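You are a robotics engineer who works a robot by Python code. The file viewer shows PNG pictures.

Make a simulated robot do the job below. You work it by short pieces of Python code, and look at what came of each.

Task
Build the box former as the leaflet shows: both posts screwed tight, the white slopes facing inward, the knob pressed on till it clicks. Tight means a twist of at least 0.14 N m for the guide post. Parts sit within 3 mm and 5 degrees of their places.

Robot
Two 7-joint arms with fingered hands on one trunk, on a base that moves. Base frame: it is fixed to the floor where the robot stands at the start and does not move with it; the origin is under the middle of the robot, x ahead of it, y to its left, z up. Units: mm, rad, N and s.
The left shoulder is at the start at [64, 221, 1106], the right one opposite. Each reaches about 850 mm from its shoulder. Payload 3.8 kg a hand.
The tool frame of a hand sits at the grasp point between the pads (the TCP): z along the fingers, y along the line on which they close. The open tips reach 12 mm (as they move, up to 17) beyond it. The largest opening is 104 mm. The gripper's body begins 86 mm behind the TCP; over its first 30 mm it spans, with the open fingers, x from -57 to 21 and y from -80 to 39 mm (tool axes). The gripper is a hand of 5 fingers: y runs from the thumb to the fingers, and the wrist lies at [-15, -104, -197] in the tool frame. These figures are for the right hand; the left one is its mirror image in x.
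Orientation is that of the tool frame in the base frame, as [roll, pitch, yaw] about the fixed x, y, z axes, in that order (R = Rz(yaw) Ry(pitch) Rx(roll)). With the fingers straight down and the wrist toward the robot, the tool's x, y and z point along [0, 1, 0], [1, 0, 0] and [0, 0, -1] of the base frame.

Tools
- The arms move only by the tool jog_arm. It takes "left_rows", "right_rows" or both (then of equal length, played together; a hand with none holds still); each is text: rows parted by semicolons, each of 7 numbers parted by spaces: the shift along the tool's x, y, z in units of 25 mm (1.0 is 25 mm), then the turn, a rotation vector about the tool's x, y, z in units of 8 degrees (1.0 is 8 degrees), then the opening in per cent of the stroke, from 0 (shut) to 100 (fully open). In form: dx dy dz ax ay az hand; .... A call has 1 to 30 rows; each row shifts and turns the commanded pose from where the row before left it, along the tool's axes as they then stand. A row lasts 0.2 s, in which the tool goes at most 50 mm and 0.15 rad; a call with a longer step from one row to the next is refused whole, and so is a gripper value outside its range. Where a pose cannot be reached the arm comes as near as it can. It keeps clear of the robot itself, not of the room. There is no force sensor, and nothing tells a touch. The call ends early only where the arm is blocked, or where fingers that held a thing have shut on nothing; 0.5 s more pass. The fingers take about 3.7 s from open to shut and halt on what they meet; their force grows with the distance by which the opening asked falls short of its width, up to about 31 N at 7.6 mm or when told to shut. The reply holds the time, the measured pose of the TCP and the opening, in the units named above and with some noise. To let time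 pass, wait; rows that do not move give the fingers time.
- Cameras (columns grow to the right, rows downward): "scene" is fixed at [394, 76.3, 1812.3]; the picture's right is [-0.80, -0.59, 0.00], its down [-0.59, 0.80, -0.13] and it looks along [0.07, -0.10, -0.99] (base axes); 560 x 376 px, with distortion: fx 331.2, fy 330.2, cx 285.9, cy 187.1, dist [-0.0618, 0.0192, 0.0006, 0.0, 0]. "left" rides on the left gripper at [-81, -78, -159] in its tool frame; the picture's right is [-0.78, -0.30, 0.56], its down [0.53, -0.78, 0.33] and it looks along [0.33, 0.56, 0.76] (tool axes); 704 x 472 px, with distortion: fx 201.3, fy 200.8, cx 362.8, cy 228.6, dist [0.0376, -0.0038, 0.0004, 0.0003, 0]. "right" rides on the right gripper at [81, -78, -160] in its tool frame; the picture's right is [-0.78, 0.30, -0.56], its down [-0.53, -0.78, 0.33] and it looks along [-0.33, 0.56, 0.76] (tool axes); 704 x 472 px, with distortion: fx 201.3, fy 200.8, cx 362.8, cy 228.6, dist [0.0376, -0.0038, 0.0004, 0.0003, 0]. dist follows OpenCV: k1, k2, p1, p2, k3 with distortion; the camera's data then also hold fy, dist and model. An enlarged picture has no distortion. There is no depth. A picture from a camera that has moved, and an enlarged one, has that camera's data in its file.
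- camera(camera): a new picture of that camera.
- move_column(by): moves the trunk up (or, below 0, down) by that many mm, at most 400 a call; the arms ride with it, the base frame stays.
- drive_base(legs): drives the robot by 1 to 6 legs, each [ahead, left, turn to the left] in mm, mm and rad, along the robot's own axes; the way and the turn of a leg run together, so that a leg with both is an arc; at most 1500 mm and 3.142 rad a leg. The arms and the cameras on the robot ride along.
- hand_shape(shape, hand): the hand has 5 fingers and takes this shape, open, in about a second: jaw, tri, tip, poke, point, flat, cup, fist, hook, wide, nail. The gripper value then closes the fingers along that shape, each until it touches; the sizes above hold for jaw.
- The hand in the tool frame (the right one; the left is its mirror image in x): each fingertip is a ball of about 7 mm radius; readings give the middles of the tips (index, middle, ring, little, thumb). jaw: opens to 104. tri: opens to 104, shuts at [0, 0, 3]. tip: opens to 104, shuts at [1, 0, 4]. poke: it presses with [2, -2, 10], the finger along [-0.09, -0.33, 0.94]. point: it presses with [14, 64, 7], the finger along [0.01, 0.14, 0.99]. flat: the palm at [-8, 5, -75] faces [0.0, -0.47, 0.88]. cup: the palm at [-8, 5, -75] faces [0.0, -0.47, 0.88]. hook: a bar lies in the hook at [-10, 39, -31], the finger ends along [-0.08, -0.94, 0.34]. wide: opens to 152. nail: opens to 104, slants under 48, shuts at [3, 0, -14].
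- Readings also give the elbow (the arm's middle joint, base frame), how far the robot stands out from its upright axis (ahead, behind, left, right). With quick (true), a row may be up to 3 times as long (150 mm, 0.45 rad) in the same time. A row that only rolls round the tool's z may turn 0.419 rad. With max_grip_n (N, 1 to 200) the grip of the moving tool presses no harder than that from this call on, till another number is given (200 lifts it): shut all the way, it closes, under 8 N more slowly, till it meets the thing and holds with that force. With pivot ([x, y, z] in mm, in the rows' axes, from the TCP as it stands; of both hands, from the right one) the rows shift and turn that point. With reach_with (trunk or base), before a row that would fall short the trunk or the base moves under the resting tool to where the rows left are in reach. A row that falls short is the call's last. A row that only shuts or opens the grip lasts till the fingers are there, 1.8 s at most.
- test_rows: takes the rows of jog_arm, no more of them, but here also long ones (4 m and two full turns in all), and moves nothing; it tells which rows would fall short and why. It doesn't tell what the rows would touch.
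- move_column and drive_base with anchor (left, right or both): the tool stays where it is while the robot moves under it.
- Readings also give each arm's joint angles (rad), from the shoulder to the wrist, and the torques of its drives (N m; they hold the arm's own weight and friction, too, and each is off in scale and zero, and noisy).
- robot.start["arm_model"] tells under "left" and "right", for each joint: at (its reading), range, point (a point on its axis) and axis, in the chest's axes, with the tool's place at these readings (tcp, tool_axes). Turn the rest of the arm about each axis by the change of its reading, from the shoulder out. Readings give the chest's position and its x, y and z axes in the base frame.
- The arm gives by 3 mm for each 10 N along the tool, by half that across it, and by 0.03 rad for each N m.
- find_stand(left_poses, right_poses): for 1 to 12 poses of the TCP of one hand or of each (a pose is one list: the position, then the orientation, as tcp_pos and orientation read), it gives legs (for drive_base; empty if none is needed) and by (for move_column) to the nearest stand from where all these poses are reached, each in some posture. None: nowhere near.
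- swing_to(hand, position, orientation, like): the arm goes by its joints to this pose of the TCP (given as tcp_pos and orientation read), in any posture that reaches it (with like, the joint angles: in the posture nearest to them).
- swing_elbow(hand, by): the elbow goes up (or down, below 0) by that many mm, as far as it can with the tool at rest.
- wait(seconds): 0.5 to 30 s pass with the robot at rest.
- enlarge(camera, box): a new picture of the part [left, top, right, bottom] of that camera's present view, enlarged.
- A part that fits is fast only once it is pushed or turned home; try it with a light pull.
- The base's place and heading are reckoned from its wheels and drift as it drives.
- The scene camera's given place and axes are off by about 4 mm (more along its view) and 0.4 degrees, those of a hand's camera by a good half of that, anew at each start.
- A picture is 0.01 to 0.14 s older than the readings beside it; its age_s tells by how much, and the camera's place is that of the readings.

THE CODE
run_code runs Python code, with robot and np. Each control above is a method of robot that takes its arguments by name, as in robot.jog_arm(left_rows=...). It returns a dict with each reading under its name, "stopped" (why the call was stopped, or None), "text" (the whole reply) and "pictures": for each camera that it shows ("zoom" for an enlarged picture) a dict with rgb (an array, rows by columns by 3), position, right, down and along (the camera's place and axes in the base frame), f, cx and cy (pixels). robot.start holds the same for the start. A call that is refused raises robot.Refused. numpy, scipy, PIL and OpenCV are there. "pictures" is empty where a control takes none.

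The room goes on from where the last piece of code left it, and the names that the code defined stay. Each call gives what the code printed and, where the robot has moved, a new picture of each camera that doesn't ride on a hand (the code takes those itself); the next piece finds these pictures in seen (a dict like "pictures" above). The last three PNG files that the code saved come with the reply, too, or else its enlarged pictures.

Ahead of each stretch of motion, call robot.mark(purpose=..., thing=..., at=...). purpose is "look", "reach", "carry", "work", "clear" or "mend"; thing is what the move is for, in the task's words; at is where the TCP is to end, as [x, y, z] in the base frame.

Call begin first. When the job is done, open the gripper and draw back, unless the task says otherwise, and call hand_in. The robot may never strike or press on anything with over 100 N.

Request:
begin()

```text
The code runs in /workdir/runs/start0.
time: 0.0
left_tcp_pos: [451.8, 79.2, 1078.1]
left_orientation: [3.141, 0.001, 1.57]
left_width: 103.7
left_shape: jaw
left_fingertips: [[-5.6, 57.8, 2.2], [11.4, 59.9, 4.2], [27.4, 60.7, 0.1], [43.5, 57.3, -18.4], [0.1, -58.7, 3.1]]
left_joint angles: [1.642, 0.602, -0.895, 2.128, 1.105, -2.011, 1.206]
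left_joint torques: [12.67, -0.96, 6.07, -0.87, -1.02, 0.6, -0.13]
left_elbow: [318.6, 368.0, 1095.1]
right_tcp_pos: [409.5, -283.0, 1050.0]
right_orientation: [-3.141, 0.0, 1.572]
right_width: 103.8
right_shape: jaw
right_fingertips: [[5.8, 58.4, 3.4], [-10.5, 59.3, 4.6], [-27.7, 57.8, 0.9], [-43.1, 56.8, -18.5], [-0.2, -58.3, 1.9]]
right_joint angles: [0.335, 1.574, 0.386, 2.372, 1.491, -1.489, 0.808]
right_joint torques: [6.14, 8.94, 6.4, -2.04, -0.57, 0.53, 0.01]
right_elbow: [90.5, -513.5, 1123.9]
trunk travel left (down, up): [-188.0, 269.0]
robot x, y, heading: [-0.9, -0.8, -0.003]
stands out: [528.0, 316.0, 437.0, 580.0]
chest position: [24.4, 0.5, 1112.4]
chest axes: [[0.9821, 0.0, -0.1884], [0.0, 1.0, 0.0001], [0.1884, -0.0001, 0.9821]]
at 0 s; pictures: scene
```

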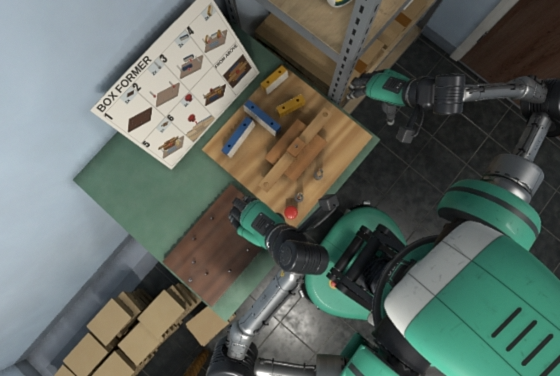

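```python
from PIL import Image
import cv2
def save(p,name,scale=1):
    im=Image.fromarray(np.asarray(p['rgb']).astype(np.uint8))
    if scale!=1: im=im.resize((int(im.width*scale),int(im.height*scale)),Image.LANCZOS)
    im.save(name)
r=robot.enlarge(camera='scene',box=[85,0,265,175])
print(r['text']); 
p=r['pictures']['zoom']; print({k:v for k,v in p.items() if k!='rgb'}, p['rgb'].shape)
save(p,'a.png')
r=robot.enlarge(camera='scene',box=[195,55,385,240])
save(r['pictures']['zoom'],'b.png')
r=robot.enlarge(camera='scene',box=[150,175,310,320])
save(r['pictures']['zoom'],'c.png')
print(robot.start['arm_model'])
```

```text
2.05 times; it has an f, cx and cy of its own
{'position': array([ 394. ,   76.3, 1812.3]), 'right': array([-0.8047, -0.5936,  0.    ]), 'down': array([-0.5889,  0.7983, -0.1262]), 'along': array([ 0.0749, -0.1015, -0.992 ]), 'f': 680.5, 'cx': 515.5, 'cy': 400.2, 'age_s': 0.033} (375, 560, 3)
{'left': {'at': [1.64235, 0.60266, -0.89553, 2.12773, 1.10497, -2.0101, 1.20532], 'range': [[-1.15192, 2.96706], [-0.40143, 2.56563], [-2.56563, 2.56563], [0.03491, 2.51327], [-2.86234, 2.86234], [-2.00713, 2.00713], [-3.00197, 3.00197]], 'point': [[39.7, 152.1, 0.2], [39.7, 221.2, 0.2], [111.7, 270.8, 5.4], [291.4, 367.7, 36.8], [307.9, 283.1, 103.7], [286.2, 94.6, 220.8], [326.9, 94.6, 183.9]], 'axis': [[0.0, -1.0, 0.0001], [-0.0717, 0.0001, 0.9974], [-0.8217, -0.5669, -0.0591], [0.4095, -0.515, -0.753], [0.0977, 0.8454, -0.5251], [-0.6265, -0.3577, -0.6925], [-0.7414, -0.0006, 0.671]], 'slides': [False, False, False, False, False, False, False], 'tcp': [425.9, 79.7, 46.7], 'tool_axes': [[-0.0007, 1.0, 0.0001], [0.9821, 0.0007, 0.1883], [0.1883, 0.0002, -0.9821]]}, 'right': {'at': [0.33423, 1.57516, 0.38589, 2.37278, 1.49016, -1.48877, 0.80756], 'range': [[-1.15192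, 2.96706], [-0.40143, 2.56563], [-2.56563, 2.56563], [0.03491, 2.51327], [-2.86234, 2.86234], [-2.00713, 2.00713], [-3.00197, 3.00197]], 'point': [[39.7, -152.0, 0.2], [39.7, -221.0, 0.2], [39.6, -308.6, 0.6], [61.5, -513.0, 20.9], [132.4, -458.0, 82.9], [249.2, -297.4, 184.5], [290.0, -297.5, 147.6]], 'axis': [[0.0, -1.0, 0.0001], [-0.9446, 0.0, -0.3283], [-0.0014, -1.0, 0.0041], [-0.6596, 0.004, 0.7516], [0.5236, 0.7199, 0.4557], [0.4843, -0.6915, 0.5359], [0.7415, -0.0008, -0.671]], 'slides': [False, False, False, False, False, False, False], 'tcp': [388.9, -282.6, 10.5], 'tool_axes': [[0.0008, 1.0, -0.0003], [0.9821, -0.0008, 0.1883], [0.1883, -0.0004, -0.9821]]}}
at 0 s; pictures: a.png, b.png, c.png
```

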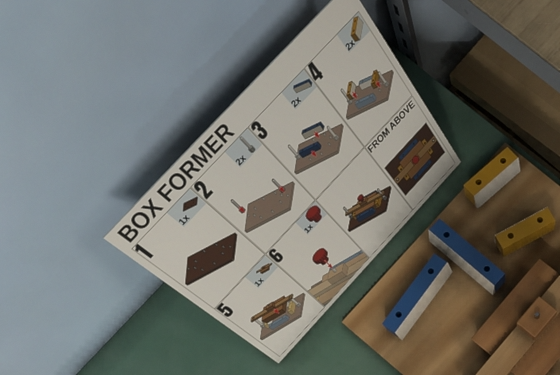

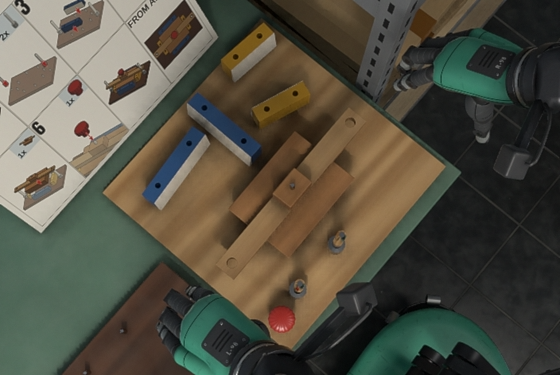

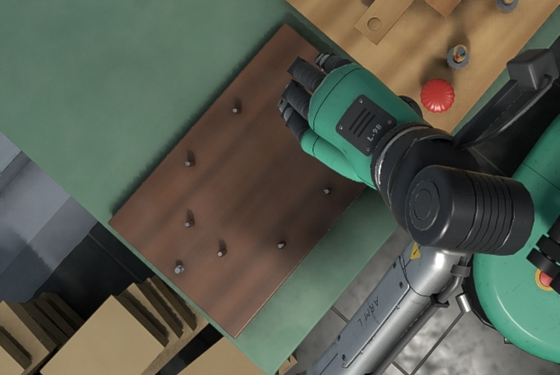

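```python
def zoom(cam,box):
    r=robot.enlarge(camera=cam,box=[int(round(b)) for b in box]); return r['pictures']['zoom']
def rot_save(p,name,ang,scale=2):
    im=Image.fromarray(p['rgb']).resize((int(p['rgb'].shape[1]*scale),int(p['rgb'].shape[0]*scale)),Image.LANCZOS).rotate(ang,expand=True,resample=Image.BICUBIC); im.save(name)
p=zoom('scene',[115,65,205,135]); rot_save(p,'a.png',-45,1.6);print(p['f'])
p=zoom('scene',[160,15,250,90]); rot_save(p,'b.png',-45,1.6)
p=zoom('scene',[185,45,265,115]); rot_save(p,'c.png',-45,1.6)
```

```text
1704.5
at 0 s; pictures: a.png, b.png, c.png
```

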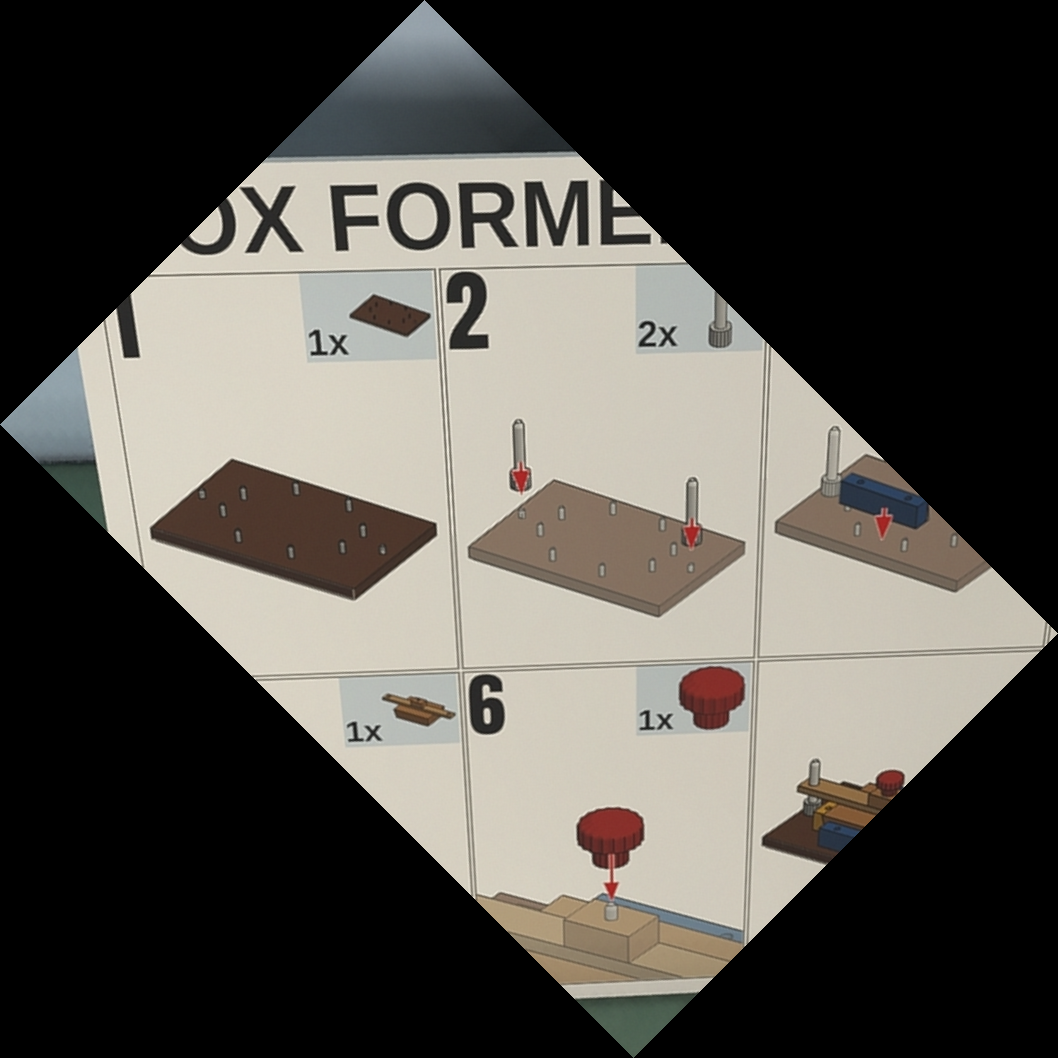

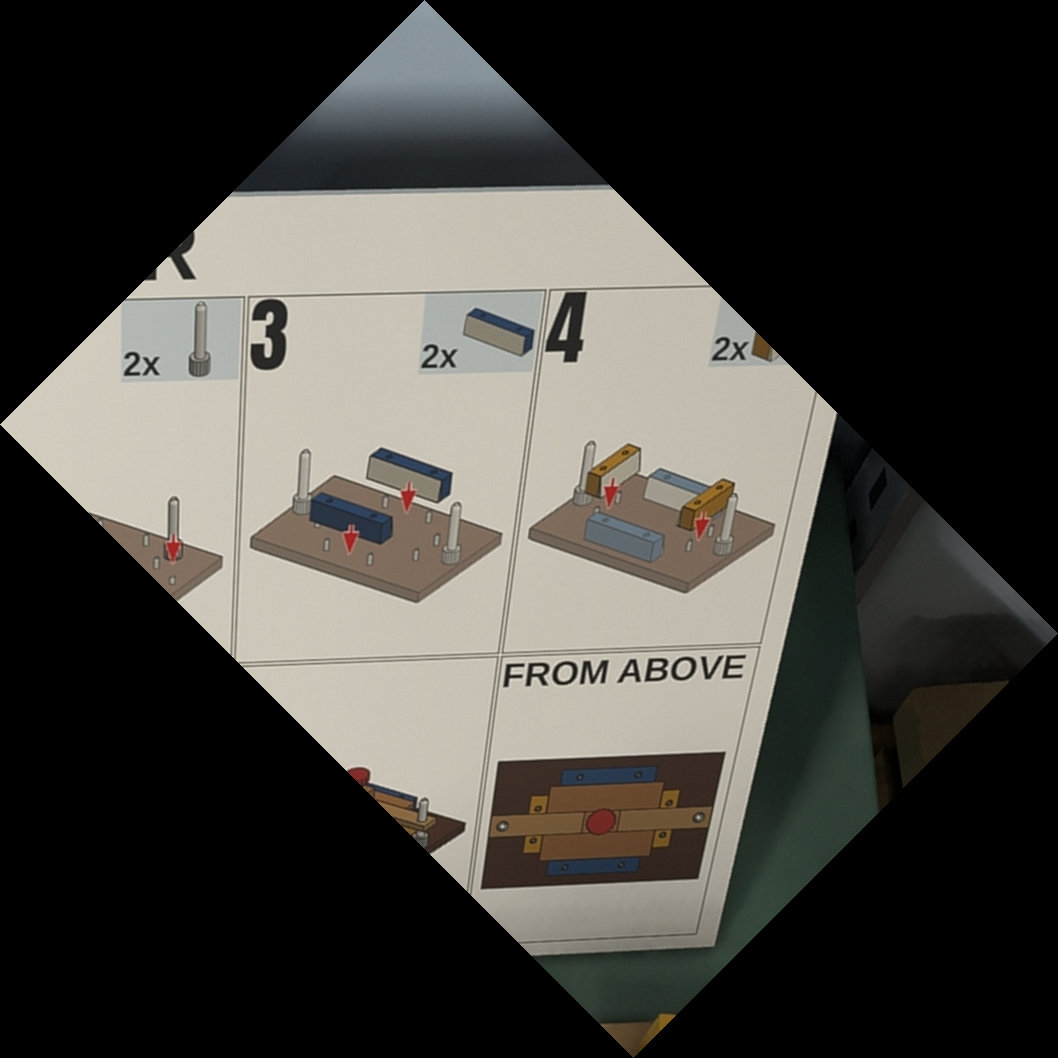

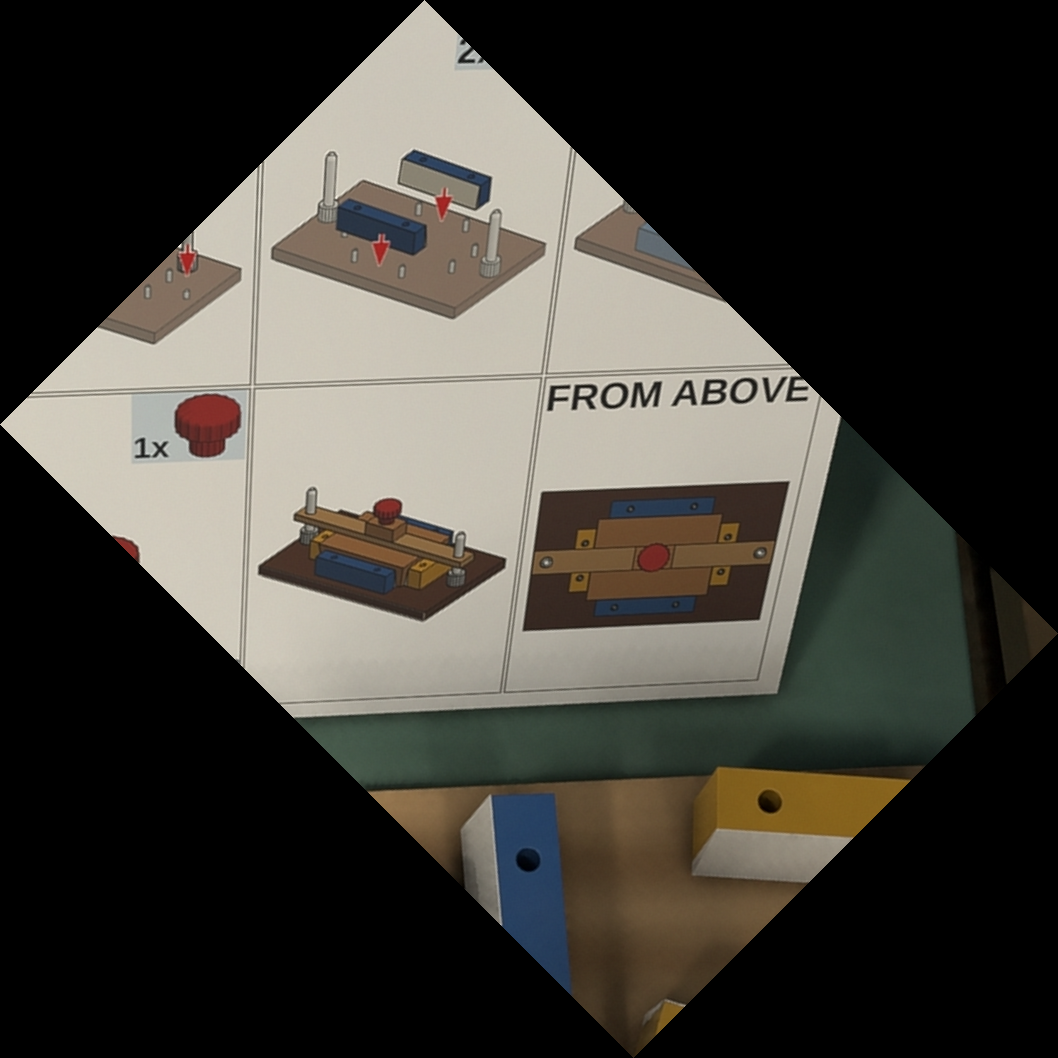

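```python
p=zoom('scene',[135,105,215,175]); rot_save(p,'a.png',-45,1.6);print(p['f'])
L0=robot.camera(camera='left')['pictures']['left']; save(L0,'b.png',1.5)
R0=robot.camera(camera='right')['pictures']['right']; save(R0,'c.png',1.5)
print({k:v for k,v in L0.items() if k!='rgb'})
print({k:v for k,v in R0.items() if k!='rgb'})
print(robot.start.keys())
```

```text
1739.1
{'position': array([ 3.7340e+02, -1.0000e-01,  1.2372e+03]), 'right': array([-0.2957, -0.7764, -0.5566]), 'down': array([-0.7773,  0.5343, -0.3323]), 'along': array([ 0.5553,  0.3343, -0.7614]), 'f': 201.3, 'cx': 362.8, 'cy': 228.6, 'fy': 200.8, 'dist': array([ 0.0376, -0.0038,  0.0004,  0.0003,  0.    ]), 'model': 'radial', 'age_s': 0.027}
{'position': array([ 331.7, -201.2, 1209.9]), 'right': array([ 0.2958, -0.7767,  0.5561]), 'down': array([-0.7778, -0.5338, -0.3317]), 'along': array([ 0.5545, -0.3344, -0.762 ]), 'f': 201.3, 'cx': 362.8, 'cy': 228.6, 'fy': 200.8, 'dist': array([ 0.0376, -0.0038,  0.0004,  0.0003,  0.    ]), 'model': 'radial', 'age_s': 0.034}
dict_keys(['stopped', 'text', 'time', 'left_tcp_pos', 'left_orientation', 'left_width', 'left_shape', 'left_fingertips', 'left_joint angles', 'left_joint torques', 'left_elbow', 'right_tcp_pos', 'right_orientation', 'right_width', 'right_shape', 'right_fingertips', 'right_joint angles', 'right_joint torques', 'right_elbow', 'trunk travel left (down, up)', 'robot x, y, heading', 'stands out', 'chest position', 'chest axes', 'pictures', 'arm_model'])
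at 0 s; pictures: a.png, b.png, c.png
```

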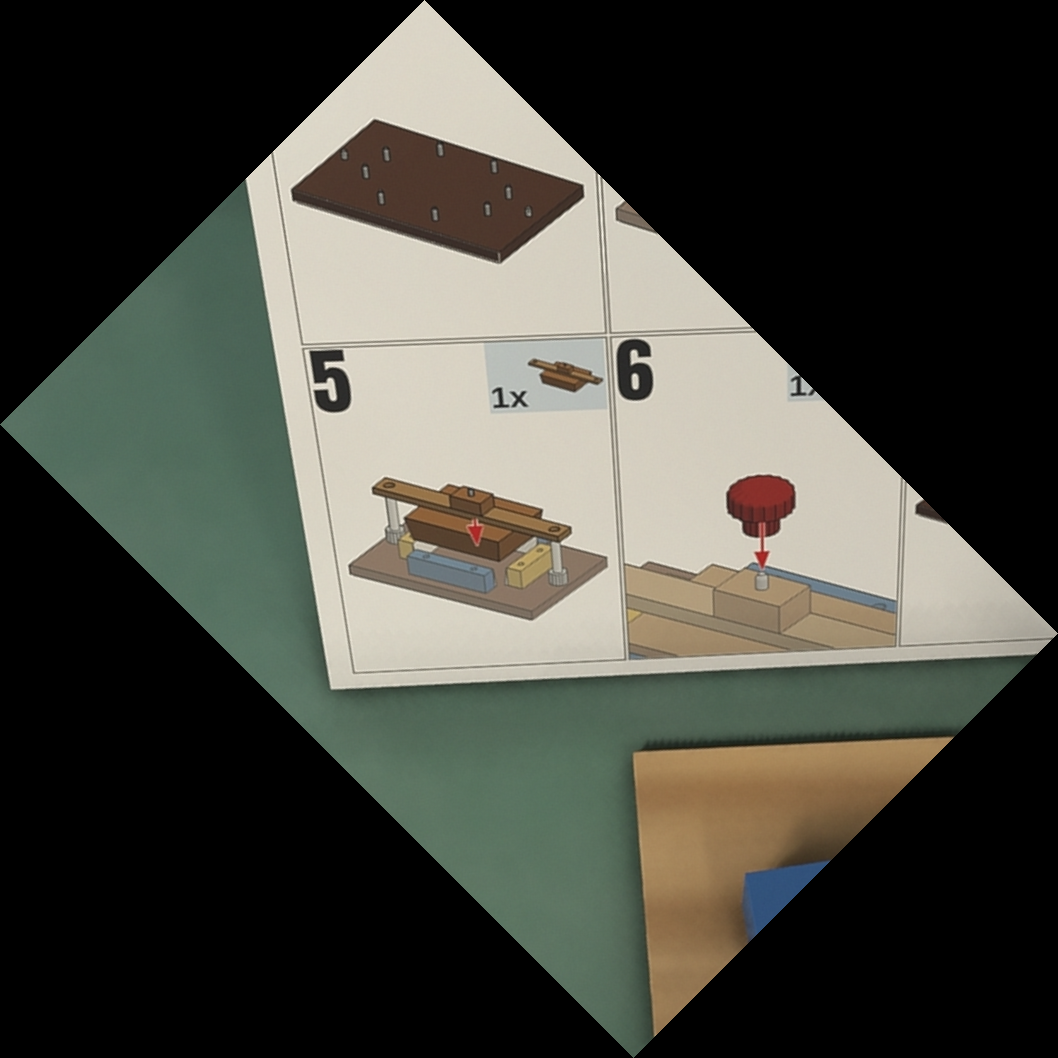

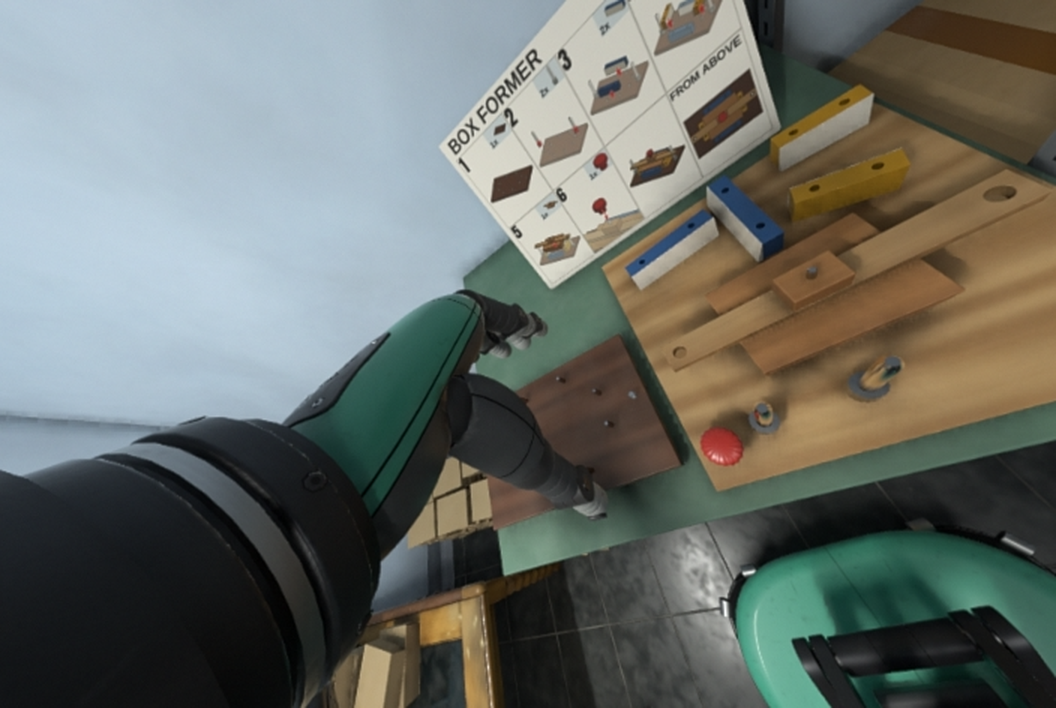

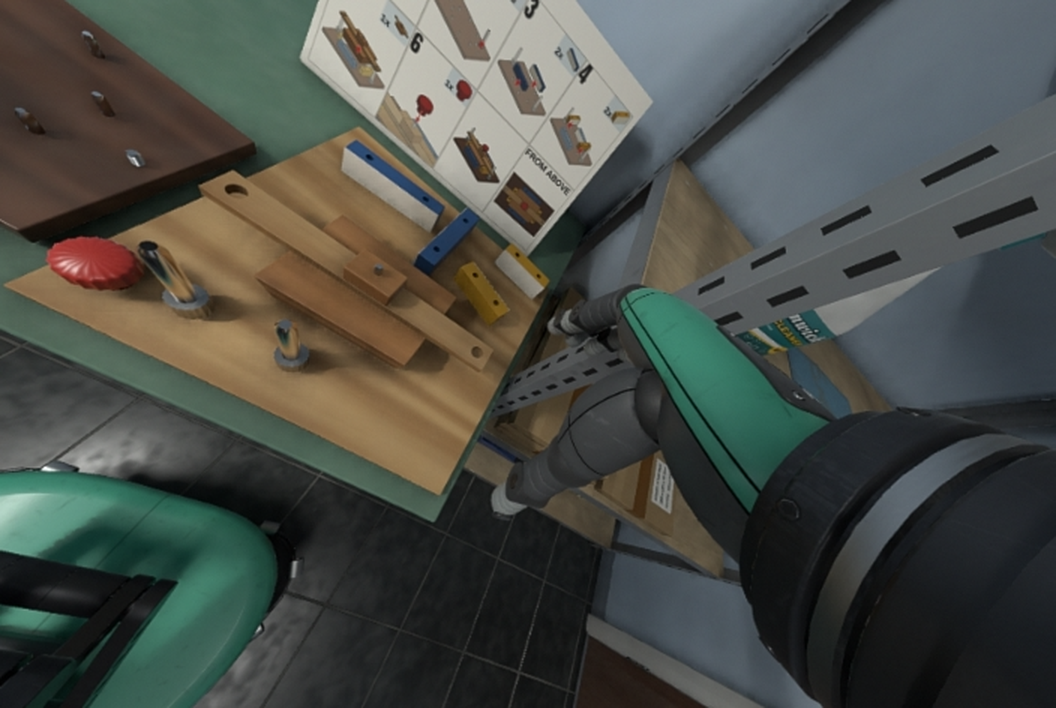

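```python
from scipy.spatial.transform import Rotation as Rot
from scipy.optimize import least_squares
np.set_printoptions(precision=2,suppress=True,linewidth=160)
def camR(p):
    M=np.stack([p['right'],p['down'],p['along']],1).astype(float)
    u,s,vt=np.linalg.svd(M); return u@vt
def proj(p,X):
    X=np.atleast_2d(np.array(X,float)); c=(X-p['position'])@camR(p)
    x=c[:,0]/c[:,2]; y=c[:,1]/c[:,2]
    if 'dist' in p and p['dist'] is not None:
        k1,k2,p1,p2,k3=p['dist']; r2=x*x+y*y; k=1+k1*r2+k2*r2**2+k3*r2**3
        x,y=x*k+2*p1*x*y+p2*(r2+2*x*x), y*k+p1*(r2+2*y*y)+2*p2*x*y
    return np.stack([p['cx']+p['f']*x,p['cy']+p.get('fy',p['f'])*y],1)
def ray(p,uv):
    xd=(uv[0]-p['cx'])/p['f']; yd=(uv[1]-p['cy'])/p.get('fy',p['f']); x,y=xd,yd
    if 'dist' in p and p['dist'] is not None:
        k1,k2,p1,p2,k3=p['dist']
        for i in range(30):
            r2=x*x+y*y; k=1+k1*r2+k2*r2**2+k3*r2**3
            x,y=(xd-2*p1*x*y-p2*(r2+2*x*x))/k,(yd-p1*(r2+2*y*y)-2*p2*x*y)/k
    d=camR(p)@np.array([x,y,1.]); return np.array(p['position'],float),d/np.linalg.norm(d)
def onz(p,uv,z):
    o,d=ray(p,uv); return o+d*(z-o[2])/d[2]
def tri(obs):
    A=np.zeros((3,3));b=np.zeros(3); rs=[ray(p,uv) for p,uv in obs]
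    for o,d in rs:
        P=np.eye(3)-np.outer(d,d);A+=P;b+=P@o
    X=np.linalg.solve(A,b); return X,[round(float(np.linalg.norm(np.cross(X-o,d))),2) for o,d in rs]
S0=robot.camera(camera='scene')['pictures']['scene']
def grid(p,name,scale=2,step=50,pts=None):
    im=cv2.resize(np.ascontiguousarray(p['rgb']),None,fx=scale,fy=scale,interpolation=cv2.INTER_CUBIC)
    h,w=p['rgb'].shape[:2]
    for x in range(0,w,step):
        X=int((x+.5)*scale); cv2.line(im,(X,0),(X,8),(255,255,0),1); cv2.putText(im,str(x),(X+2,20),0,0.4,(255,255,0),1)
    for y in range(0,h,step):
        Y=int((y+.5)*scale); cv2.line(im,(0,Y),(8,Y),(255,255,0),1); cv2.putText(im,str(y),(10,Y+4),0,0.4,(255,255,0),1)
    if pts is not None:
        for u,v in proj(p,pts):
            if abs(u)<1e4 and abs(v)<1e4: cv2.circle(im,(int(round((u+.5)*scale*16-8)),int(round((v+.5)*scale*16-8))),14,(0,255,0),-1,cv2.LINE_AA,4)
    Image.fromarray(im).save(name)
ZS1=zoom('scene',[255,150,350,230]); grid(ZS1,'a.png')
ZL1=zoom('left',[385,215,625,335]); grid(ZL1,'b.png',1.6)
ZR1=zoom('right',[0,70,260,270]); grid(ZR1,'c.png',1.6)
for p in (ZS1,ZL1,ZR1): print({k:v for k,v in p.items() if k!='rgb'},p['rgb'].shape)
```

```text
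{'position': array([ 394. ,   76.3, 1812.3]), 'right': array([-0.8 , -0.59,  0.  ]), 'down': array([-0.59,  0.8 , -0.13]), 'along': array([ 0.07, -0.1 , -0.99]), 'f': 1545.2, 'cx': 201.9, 'cy': 174.1, 'age_s': 0.033} (375, 560, 3)
{'position': array([ 373.4,   -0.1, 1237.2]), 'right': array([-0.3 , -0.78, -0.56]), 'down': array([-0.78,  0.53, -0.33]), 'along': array([ 0.56,  0.33, -0.76]), 'f': 622.4, 'cx': -68.0, 'cy': 94.8, 'age_s': 0.027} (474, 704, 3)
{'position': array([ 331.7, -201.2, 1209.9]), 'right': array([ 0.3 , -0.78,  0.56]), 'down': array([-0.78, -0.53, -0.33]), 'along': array([ 0.55, -0.33, -0.76]), 'f': 487.1, 'cx': 844.6, 'cy': 374.2, 'age_s': 0.034} (474, 704, 3)
at 0 s; pictures: a.png, b.png, c.png
```

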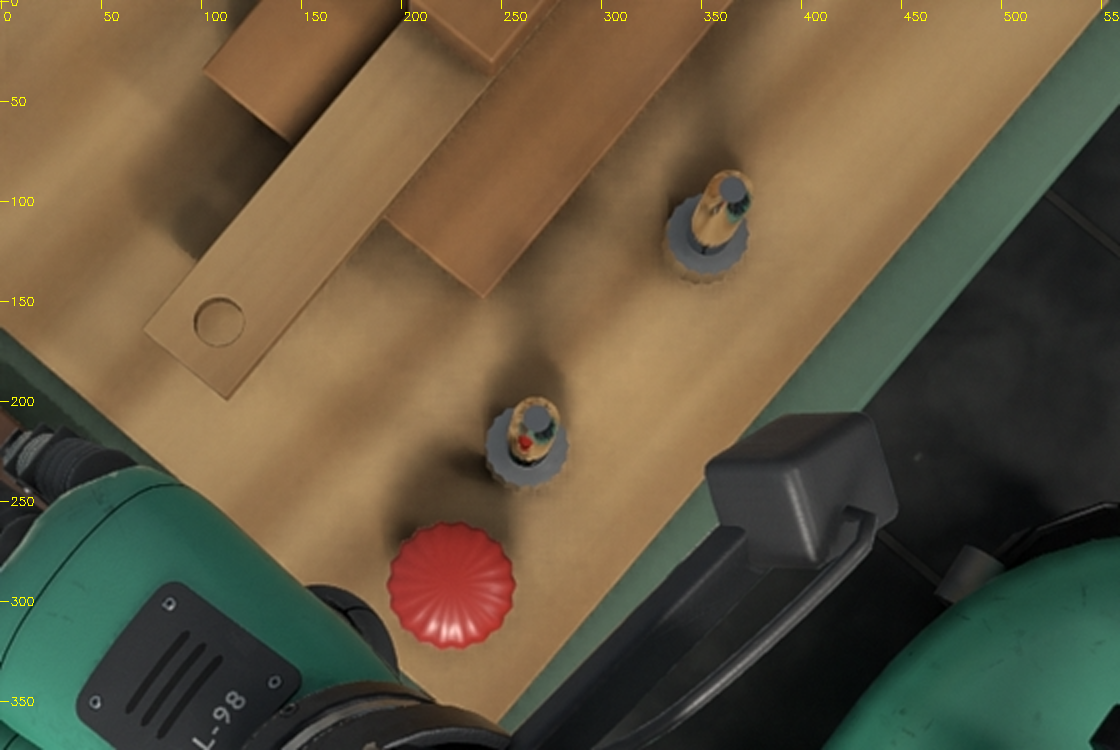

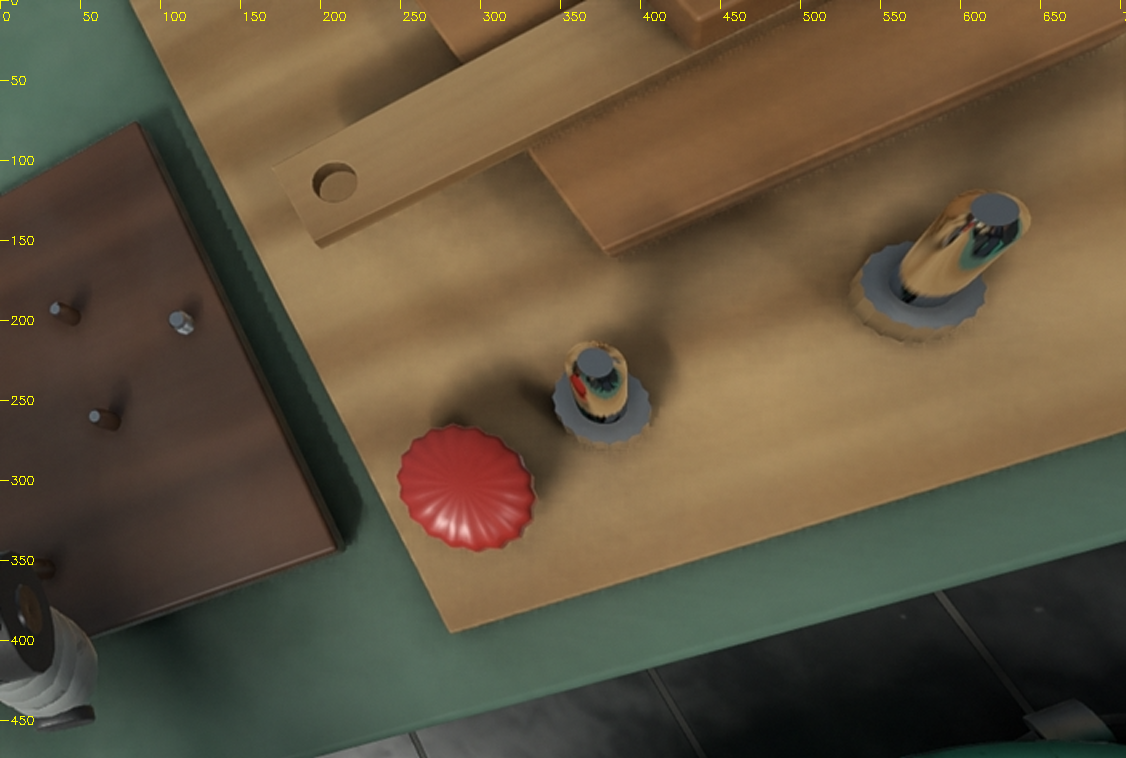

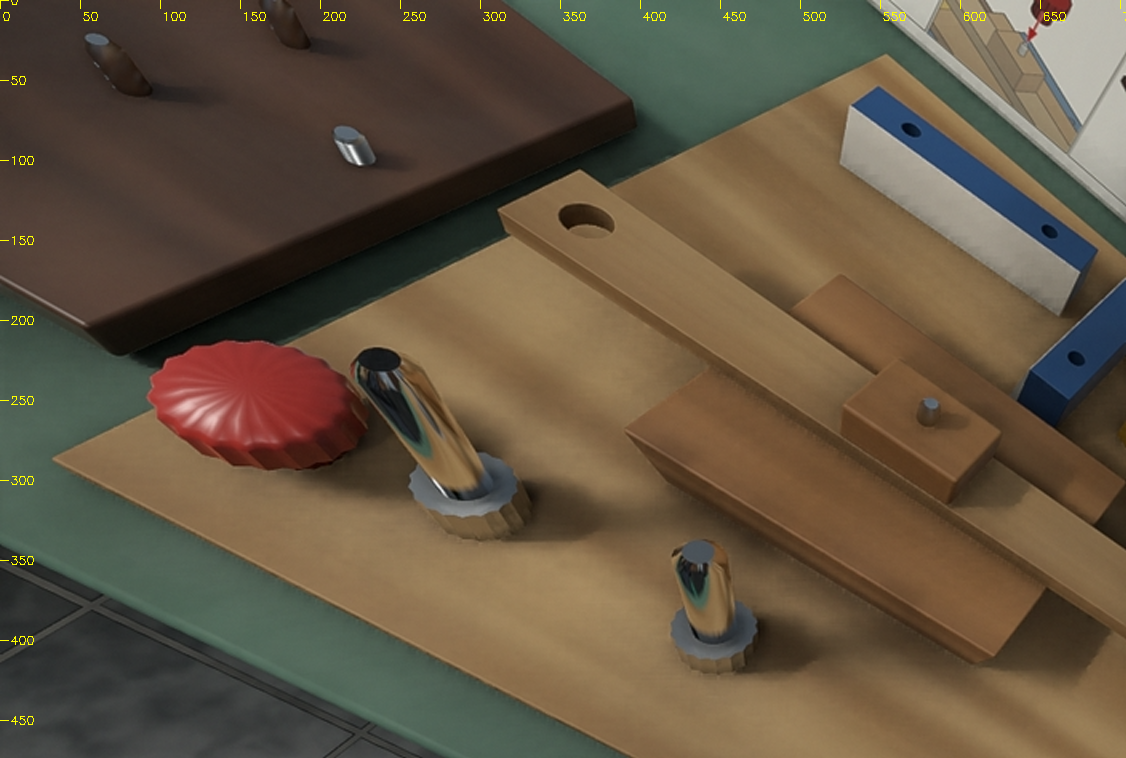

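```python
def D(p,X,Y,s): return (p,((X+.5)/s-.5,(Y+.5)/s-.5))
s=lambda X,Y:D(ZS1,X,Y,2); l=lambda X,Y:D(ZL1,X,Y,1.6); r_=lambda X,Y:D(ZR1,X,Y,1.6)
OBS={
'postA_top':[s(537,418),l(595,362),r_(378,359)],
'postB_top':[s(732,189),l(995,209),r_(698,551)],
'postA_col':[s(527,445),l(602,407),r_(463,485)],
'postB_col':[s(706,235),l(923,285),r_(714,630)],
'knob':[s(452,583),l(464,487),r_(248,389)],
'hole1':[s(219,321),l(334,182),r_(586,220)],
'matc':[s(500,727),l(451,632),r_(53,459)],
'barc1':[s(144,331),l(272,168),r_(580,170)],
'barc2':[s(227,399),l(318,244),r_(498,210)],
'punchc':[s(484,297),l(607,251),r_(625,430)],
'stud1':[l(178,320),r_(346,133)],
'platec1':[l(137,123),r_(632,100)],
'platec2':[l(336,547),r_(86,326)],
'pin':[l(95,416),r_(96,39)],
}
for k,v in OBS.items():
    print(k,*tri(v), tri(v[-2:]))
```

```text
postA_top [421.53 -25.17 913.63] [4.16, 1.73, 3.15] (array([422.64, -27.07, 915.47]), [1.31, 1.31])
postB_top [ 415.42 -113.82  914.27] [4.1, 0.78, 3.45] (array([ 417.15, -115.19,  913.81]), [1.39, 1.39])
postA_col [420.82 -25.02 834.48] [3.93, 1.92, 3.2] (array([421.61, -27.07, 837.57]), [1.55, 1.55])
postB_col [ 414.96 -114.2   835.04] [4.7, 1.87, 3.06] (array([ 416.4 , -115.99,  836.02]), [0.87, 0.87])
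knob [414.1   24.72 847.64] [4.37, 2.7, 3.23] (array([414.7 ,  21.4 , 852.84]), [1.43, 1.43])
hole1 [518.49   3.6  870.13] [3.94, 1.88, 3.4] (array([518.71,   1.41, 872.34]), [1.8, 1.8])
matc [376.88  53.24 818.3 ] [4.82, 1.55, 3.29] (array([379.19,  52.5 , 818.7 ]), [0.88, 0.88])
barc1 [535.67  19.3  869.36] [4.51, 2.14, 3.8] (array([535.8 ,  16.69, 871.91]), [1.97, 1.97])
barc2 [502.33  20.73 869.1 ] [4.61, 2.87, 4.11] (array([501.82,  17.4 , 873.43]), [2.39, 2.39])
punchc [458.39 -52.57 858.06] [4.27, 1.74, 3.79] (array([459.27, -54.48, 859.8 ]), [1.97, 1.97])
stud1 [511.56  80.31 844.55] [1.91, 1.91] (array([511.56,  80.31, 844.55]), [1.91, 1.91])
platec1 [607.59  57.82 829.68] [2.4, 2.4] (array([607.59,  57.82, 829.68]), [2.4, 2.4])
platec2 [415.19  70.52 832.31] [1.01, 1.01] (array([415.19,  70.52, 832.31]), [1.01, 1.01])
pin [490.4  126.39 852.39] [1.6, 1.6] (array([490.4 , 126.39, 852.39]), [1.6, 1.6])
at 0 s; pictures: none, as the robot has not moved
```

```python
import time
def zoom_at(cam,full,X,half=None):
    # zoom on 3D point(s) X
    uv=proj(full,X); h,w=full['rgb'].shape[:2]
    c=(uv.min(0)+uv.max(0))/2
    hw=max((uv[:,0].max()-uv[:,0].min())/2*1.1,(uv[:,1].max()-uv[:,1].min())/2*1.1*w/h, half or w/12)
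    hh=hw*h/w
    x0=np.clip(c[0]-hw,0,w-2*hw);y0=np.clip(c[1]-hh,0,h-2*hh)
    return zoom(cam,[x0,y0,x0+2*hw,y0+2*hh])
def ortho(ps,c,z,size=(200,200),res=4):
    # top-down picture: up = +x, left = +y ; size=(along y, along x)
    if isinstance(ps,dict): ps=[ps]
    W,H=int(size[0]*res),int(size[1]*res)
    jj,ii=np.meshgrid(np.arange(W),np.arange(H))
    X=np.stack([c[0]-(ii-H/2)/res,c[1]-(jj-W/2)/res,np.full(ii.shape,float(z))],-1).reshape(-1,3)
    out=np.zeros((H,W,3),np.uint8); best=np.zeros((H,W))
    for p in ps:
        uv=proj(p,X).reshape(H,W,2).astype(np.float32); h,w=p['rgb'].shape[:2]
        m=np.minimum(np.minimum(uv[...,0],w-1-uv[...,0]),np.minimum(uv[...,1],h-1-uv[...,1]))
        m[(((X-p['position'])@p['along'])<=0).reshape(H,W)]=-1
        if m.max()<=0: continue
        im=cv2.remap(np.ascontiguousarray(p['rgb']),uv[...,0],uv[...,1],cv2.INTER_CUBIC)
        k=m>best; out[k]=im[k]; best[k]=m[k]
    return out
def ortho_show(ps,c,z,size,res,name=None,step=20,pts=None):
    im=ortho(ps,c,z,size,res); H,W=im.shape[:2]
    for y in range(int(np.ceil((c[1]-size[0]/2)/step))*step,int(c[1]+size[0]/2),step):
        j=int(round(W/2-(y-c[1])*res)); cv2.line(im,(j,0),(j,6),(255,255,0),1); cv2.putText(im,str(y),(j-12,18),0,0.35,(255,255,0),1)
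    for x in range(int(np.ceil((c[0]-size[1]/2)/step))*step,int(c[0]+size[1]/2),step):
        i=int(round(H/2-(x-c[0])*res)); cv2.line(im,(0,i),(6,i),(255,255,0),1); cv2.putText(im,str(x),(8,i+4),0,0.35,(255,255,0),1)
    if pts is not None:
        for q in pts: cv2.circle(im,(int(round((W/2-(q[1]-c[1])*res)*16)),int(round((H/2-(q[0]-c[0])*res)*16))),20,(0,255,0),-1,cv2.LINE_AA,4)
    if name: Image.fromarray(im).save(name)
    return im
def mosaic(cam,box):
    w,h=(560,376) if cam=='scene' else (704,472)
    bw,bh=w/6,h/6
    nx=int(np.ceil((box[2]-box[0]-bw)/(bw*0.8)))+1; ny=int(np.ceil((box[3]-box[1]-bh)/(bh*0.75)))+1
    return [zoom(cam,[x,y,x+bw,y+bh]) for x in np.linspace(box[0],box[2]-bw,max(nx,1)) for y in np.linspace(box[1],box[3]-bh,max(ny,1))]
t=time.time()
MS0=mosaic('scene',[155,55,385,315]); print(len(MS0),time.time()-t)
ortho_show(MS0,(540,-110),850,(380,380),3,'a.png')
ortho_show(MS0,(520,210),850,(340,240),3.3,'b.png')
print([ (p['position'],p['f']) for p in MS0[:4]])
```

```text
18 18.985247373580933
[(array([ 394. ,   76.3, 1812.3]), 1900.3), (array([ 394. ,   76.3, 1812.3]), 1927.9), (array([ 394. ,   76.3, 1812.3]), 1946.0), (array([ 394. ,   76.3, 1812.3]), 1946.0)]
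at 0 s; pictures: a.png, b.png
```

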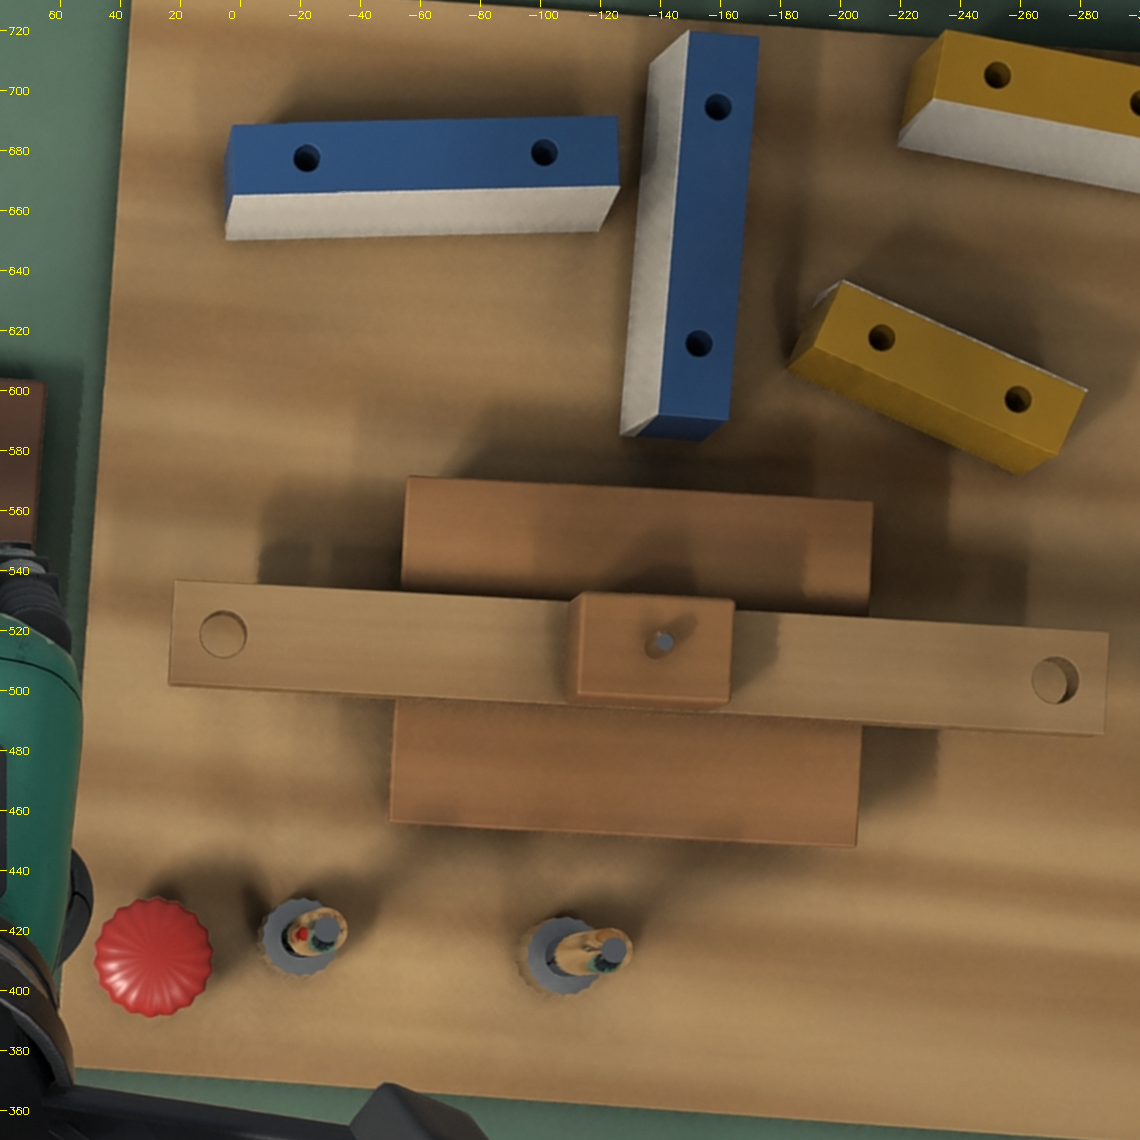

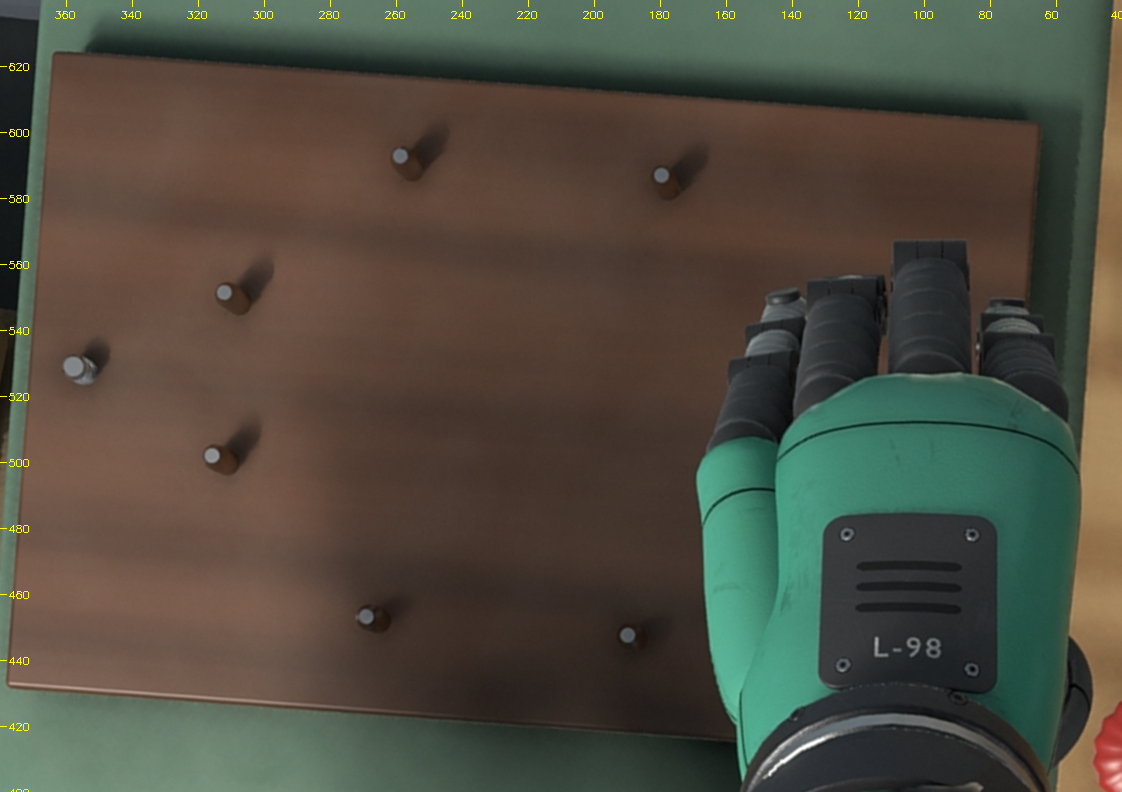

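```python
ML0=mosaic('left',[345,45,704,335]); MR0=mosaic('right',[0,0,380,260]); print(len(ML0),len(MR0))
from scipy import ndimage as ndi
def fit_circle(ps,c,r,search=6,res=None,rtol=0.15,arc=None):
    res=res or min(16,50/r); sz=2*(r*1.3+search+1)
    im=ortho(ps,c,c[2],(sz,sz),res); H,W=im.shape[:2]
    f=ndi.gaussian_filter(np.sqrt(im.astype(float)+5),(res*0.15,res*0.15,0))
    gy,gx=np.gradient(f,axis=(0,1))
    th=np.linspace(0,2*np.pi,72,endpoint=False); best=(-1,)
    if arc is not None: th=np.linspace(arc[0],arc[1],60)
    n=int(search*res); ci,cj=H//2,W//2
    G=[np.sqrt(np.linalg.norm(gx*np.cos(t)+gy*np.sin(t),axis=2)) for t in th]
    for rr in np.arange(r*(1-rtol),r*(1+rtol)+1e-6,1/res)*res:
        acc=0
        for t,g in zip(th,G):
            di,dj=int(round(rr*np.sin(t))),int(round(rr*np.cos(t)))
            acc=acc+g[ci+di-n:ci+di+n+1,cj+dj-n:cj+dj+n+1]
        k=np.unravel_index(acc.argmax(),acc.shape)
        if acc[k]>best[0]: best=(acc[k],ci+k[0]-n,cj+k[1]-n,rr)
    _,i0,j0,rr=best
    for it in range(2):
        ds=np.linspace(-0.5,0.5,41)*res; P=[]
        for t in th:
            ii=i0+(rr+ds)*np.sin(t); jj=j0+(rr+ds)*np.cos(t)
            g=np.linalg.norm([ndi.map_coordinates(gx[...,k],[ii,jj],order=1)*np.cos(t)+ndi.map_coordinates(gy[...,k],[ii,jj],order=1)*np.sin(t) for k in range(3)],axis=0)
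            k=g.argmax()
            if 0<k<40: P.append((ii[k],jj[k]))
        P=np.array(P)
        if len(P)<8: return None,0,9,cv2.resize(im,(160,160))
        s=least_squares(lambda q:np.hypot(P[:,0]-q[0],P[:,1]-q[1])-q[2],[i0,j0,rr],loss='cauchy',f_scale=0.08*res); i0,j0,rr=s.x
    err=np.median(abs(s.fun))/res
    X=np.array([c[0]-(i0-H/2)/res,c[1]-(j0-W/2)/res,c[2]])
    v=cv2.resize(im,(160,160),interpolation=cv2.INTER_AREA); k=160/W
    for t in th[::3]: cv2.circle(v,(int(((j0+.5+rr*np.cos(t))*k-.5)*16),int(((i0+.5+rr*np.sin(t))*k-.5)*16)),8,(0,255,0),-1,cv2.LINE_AA,4)
    return X,rr/res,err,v
def sheet(tiles,name,n=7):
    while len(tiles)%n: tiles=tiles+[np.zeros_like(tiles[0])]
    Image.fromarray(np.vstack([np.hstack(tiles[i:i+n]) for i in range(0,len(tiles),n)])).save(name)
FE={'postA':([421.5,-25,914],3.8),'postB':([415.5,-114,914],3.8),'barL':([518,4,871],7.6),'barR':([502,-268,871],7.6),'kpin':([511,-133,903],2.7),
'b1a':([677,-24,855],4.3),'b1b':([679,-103,855],4.3),'b2a':([615,-154,855],4.3),'b2b':([694,-161,855],4.3),
'y1a':([704,-253,855],4.3),'y1b':([695,-301,855],4.3),'y2a':([617,-215,855],4.3),'y2b':([597,-260,855],4.3),
'sN':([511.5,81,844],3.1),'sF':([530,356,844],3.1),
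'pN1':([490.4,126.4,852],2.3),'pN2':([539,123,852],2.3),'pF1':([502,312,852],2.3),'pF2':([551,308,852],2.3),
'pB1':([587,176,852],2.3),'pB2':([593,255,852],2.3),'pA1':([448,186,852],2.3),'pA2':([453,265,852],2.3)}
VIEWS=[]  # dict(cam,pic,obs{name:dir in camera frame})
def detect(ps,names,name,search=6,corr=None):
    out={};tiles=[]
    for k in names:
        X,rr,err,v=fit_circle(ps,np.array(FE[k][0],float),FE[k][1],search)
        cv2.putText(v,f'{k} {rr:.2f} {err:.2f}',(2,12),0,0.45,(255,255,0),1); tiles.append(v)
        if X is None: continue
        d=(X-ps[0]['position'])@camR(ps[0]); out[k]=d/np.linalg.norm(d)
    sheet(tiles,name); return out
oS=detect(MS0,[k for k in FE if k not in('sN','pN1','pN2')],'a.png')
oL=detect(ML0,[k for k in FE if k not in('sF','pF1','pF2','pB2','pA2','pA1')],'b.png')
oR=detect(MR0,[k for k in FE if k not in('sF','pF1','pF2','pB2','pA2','pA1')],'c.png')
```

```text
20 20
at 0 s; pictures: a.png, b.png, c.png
```

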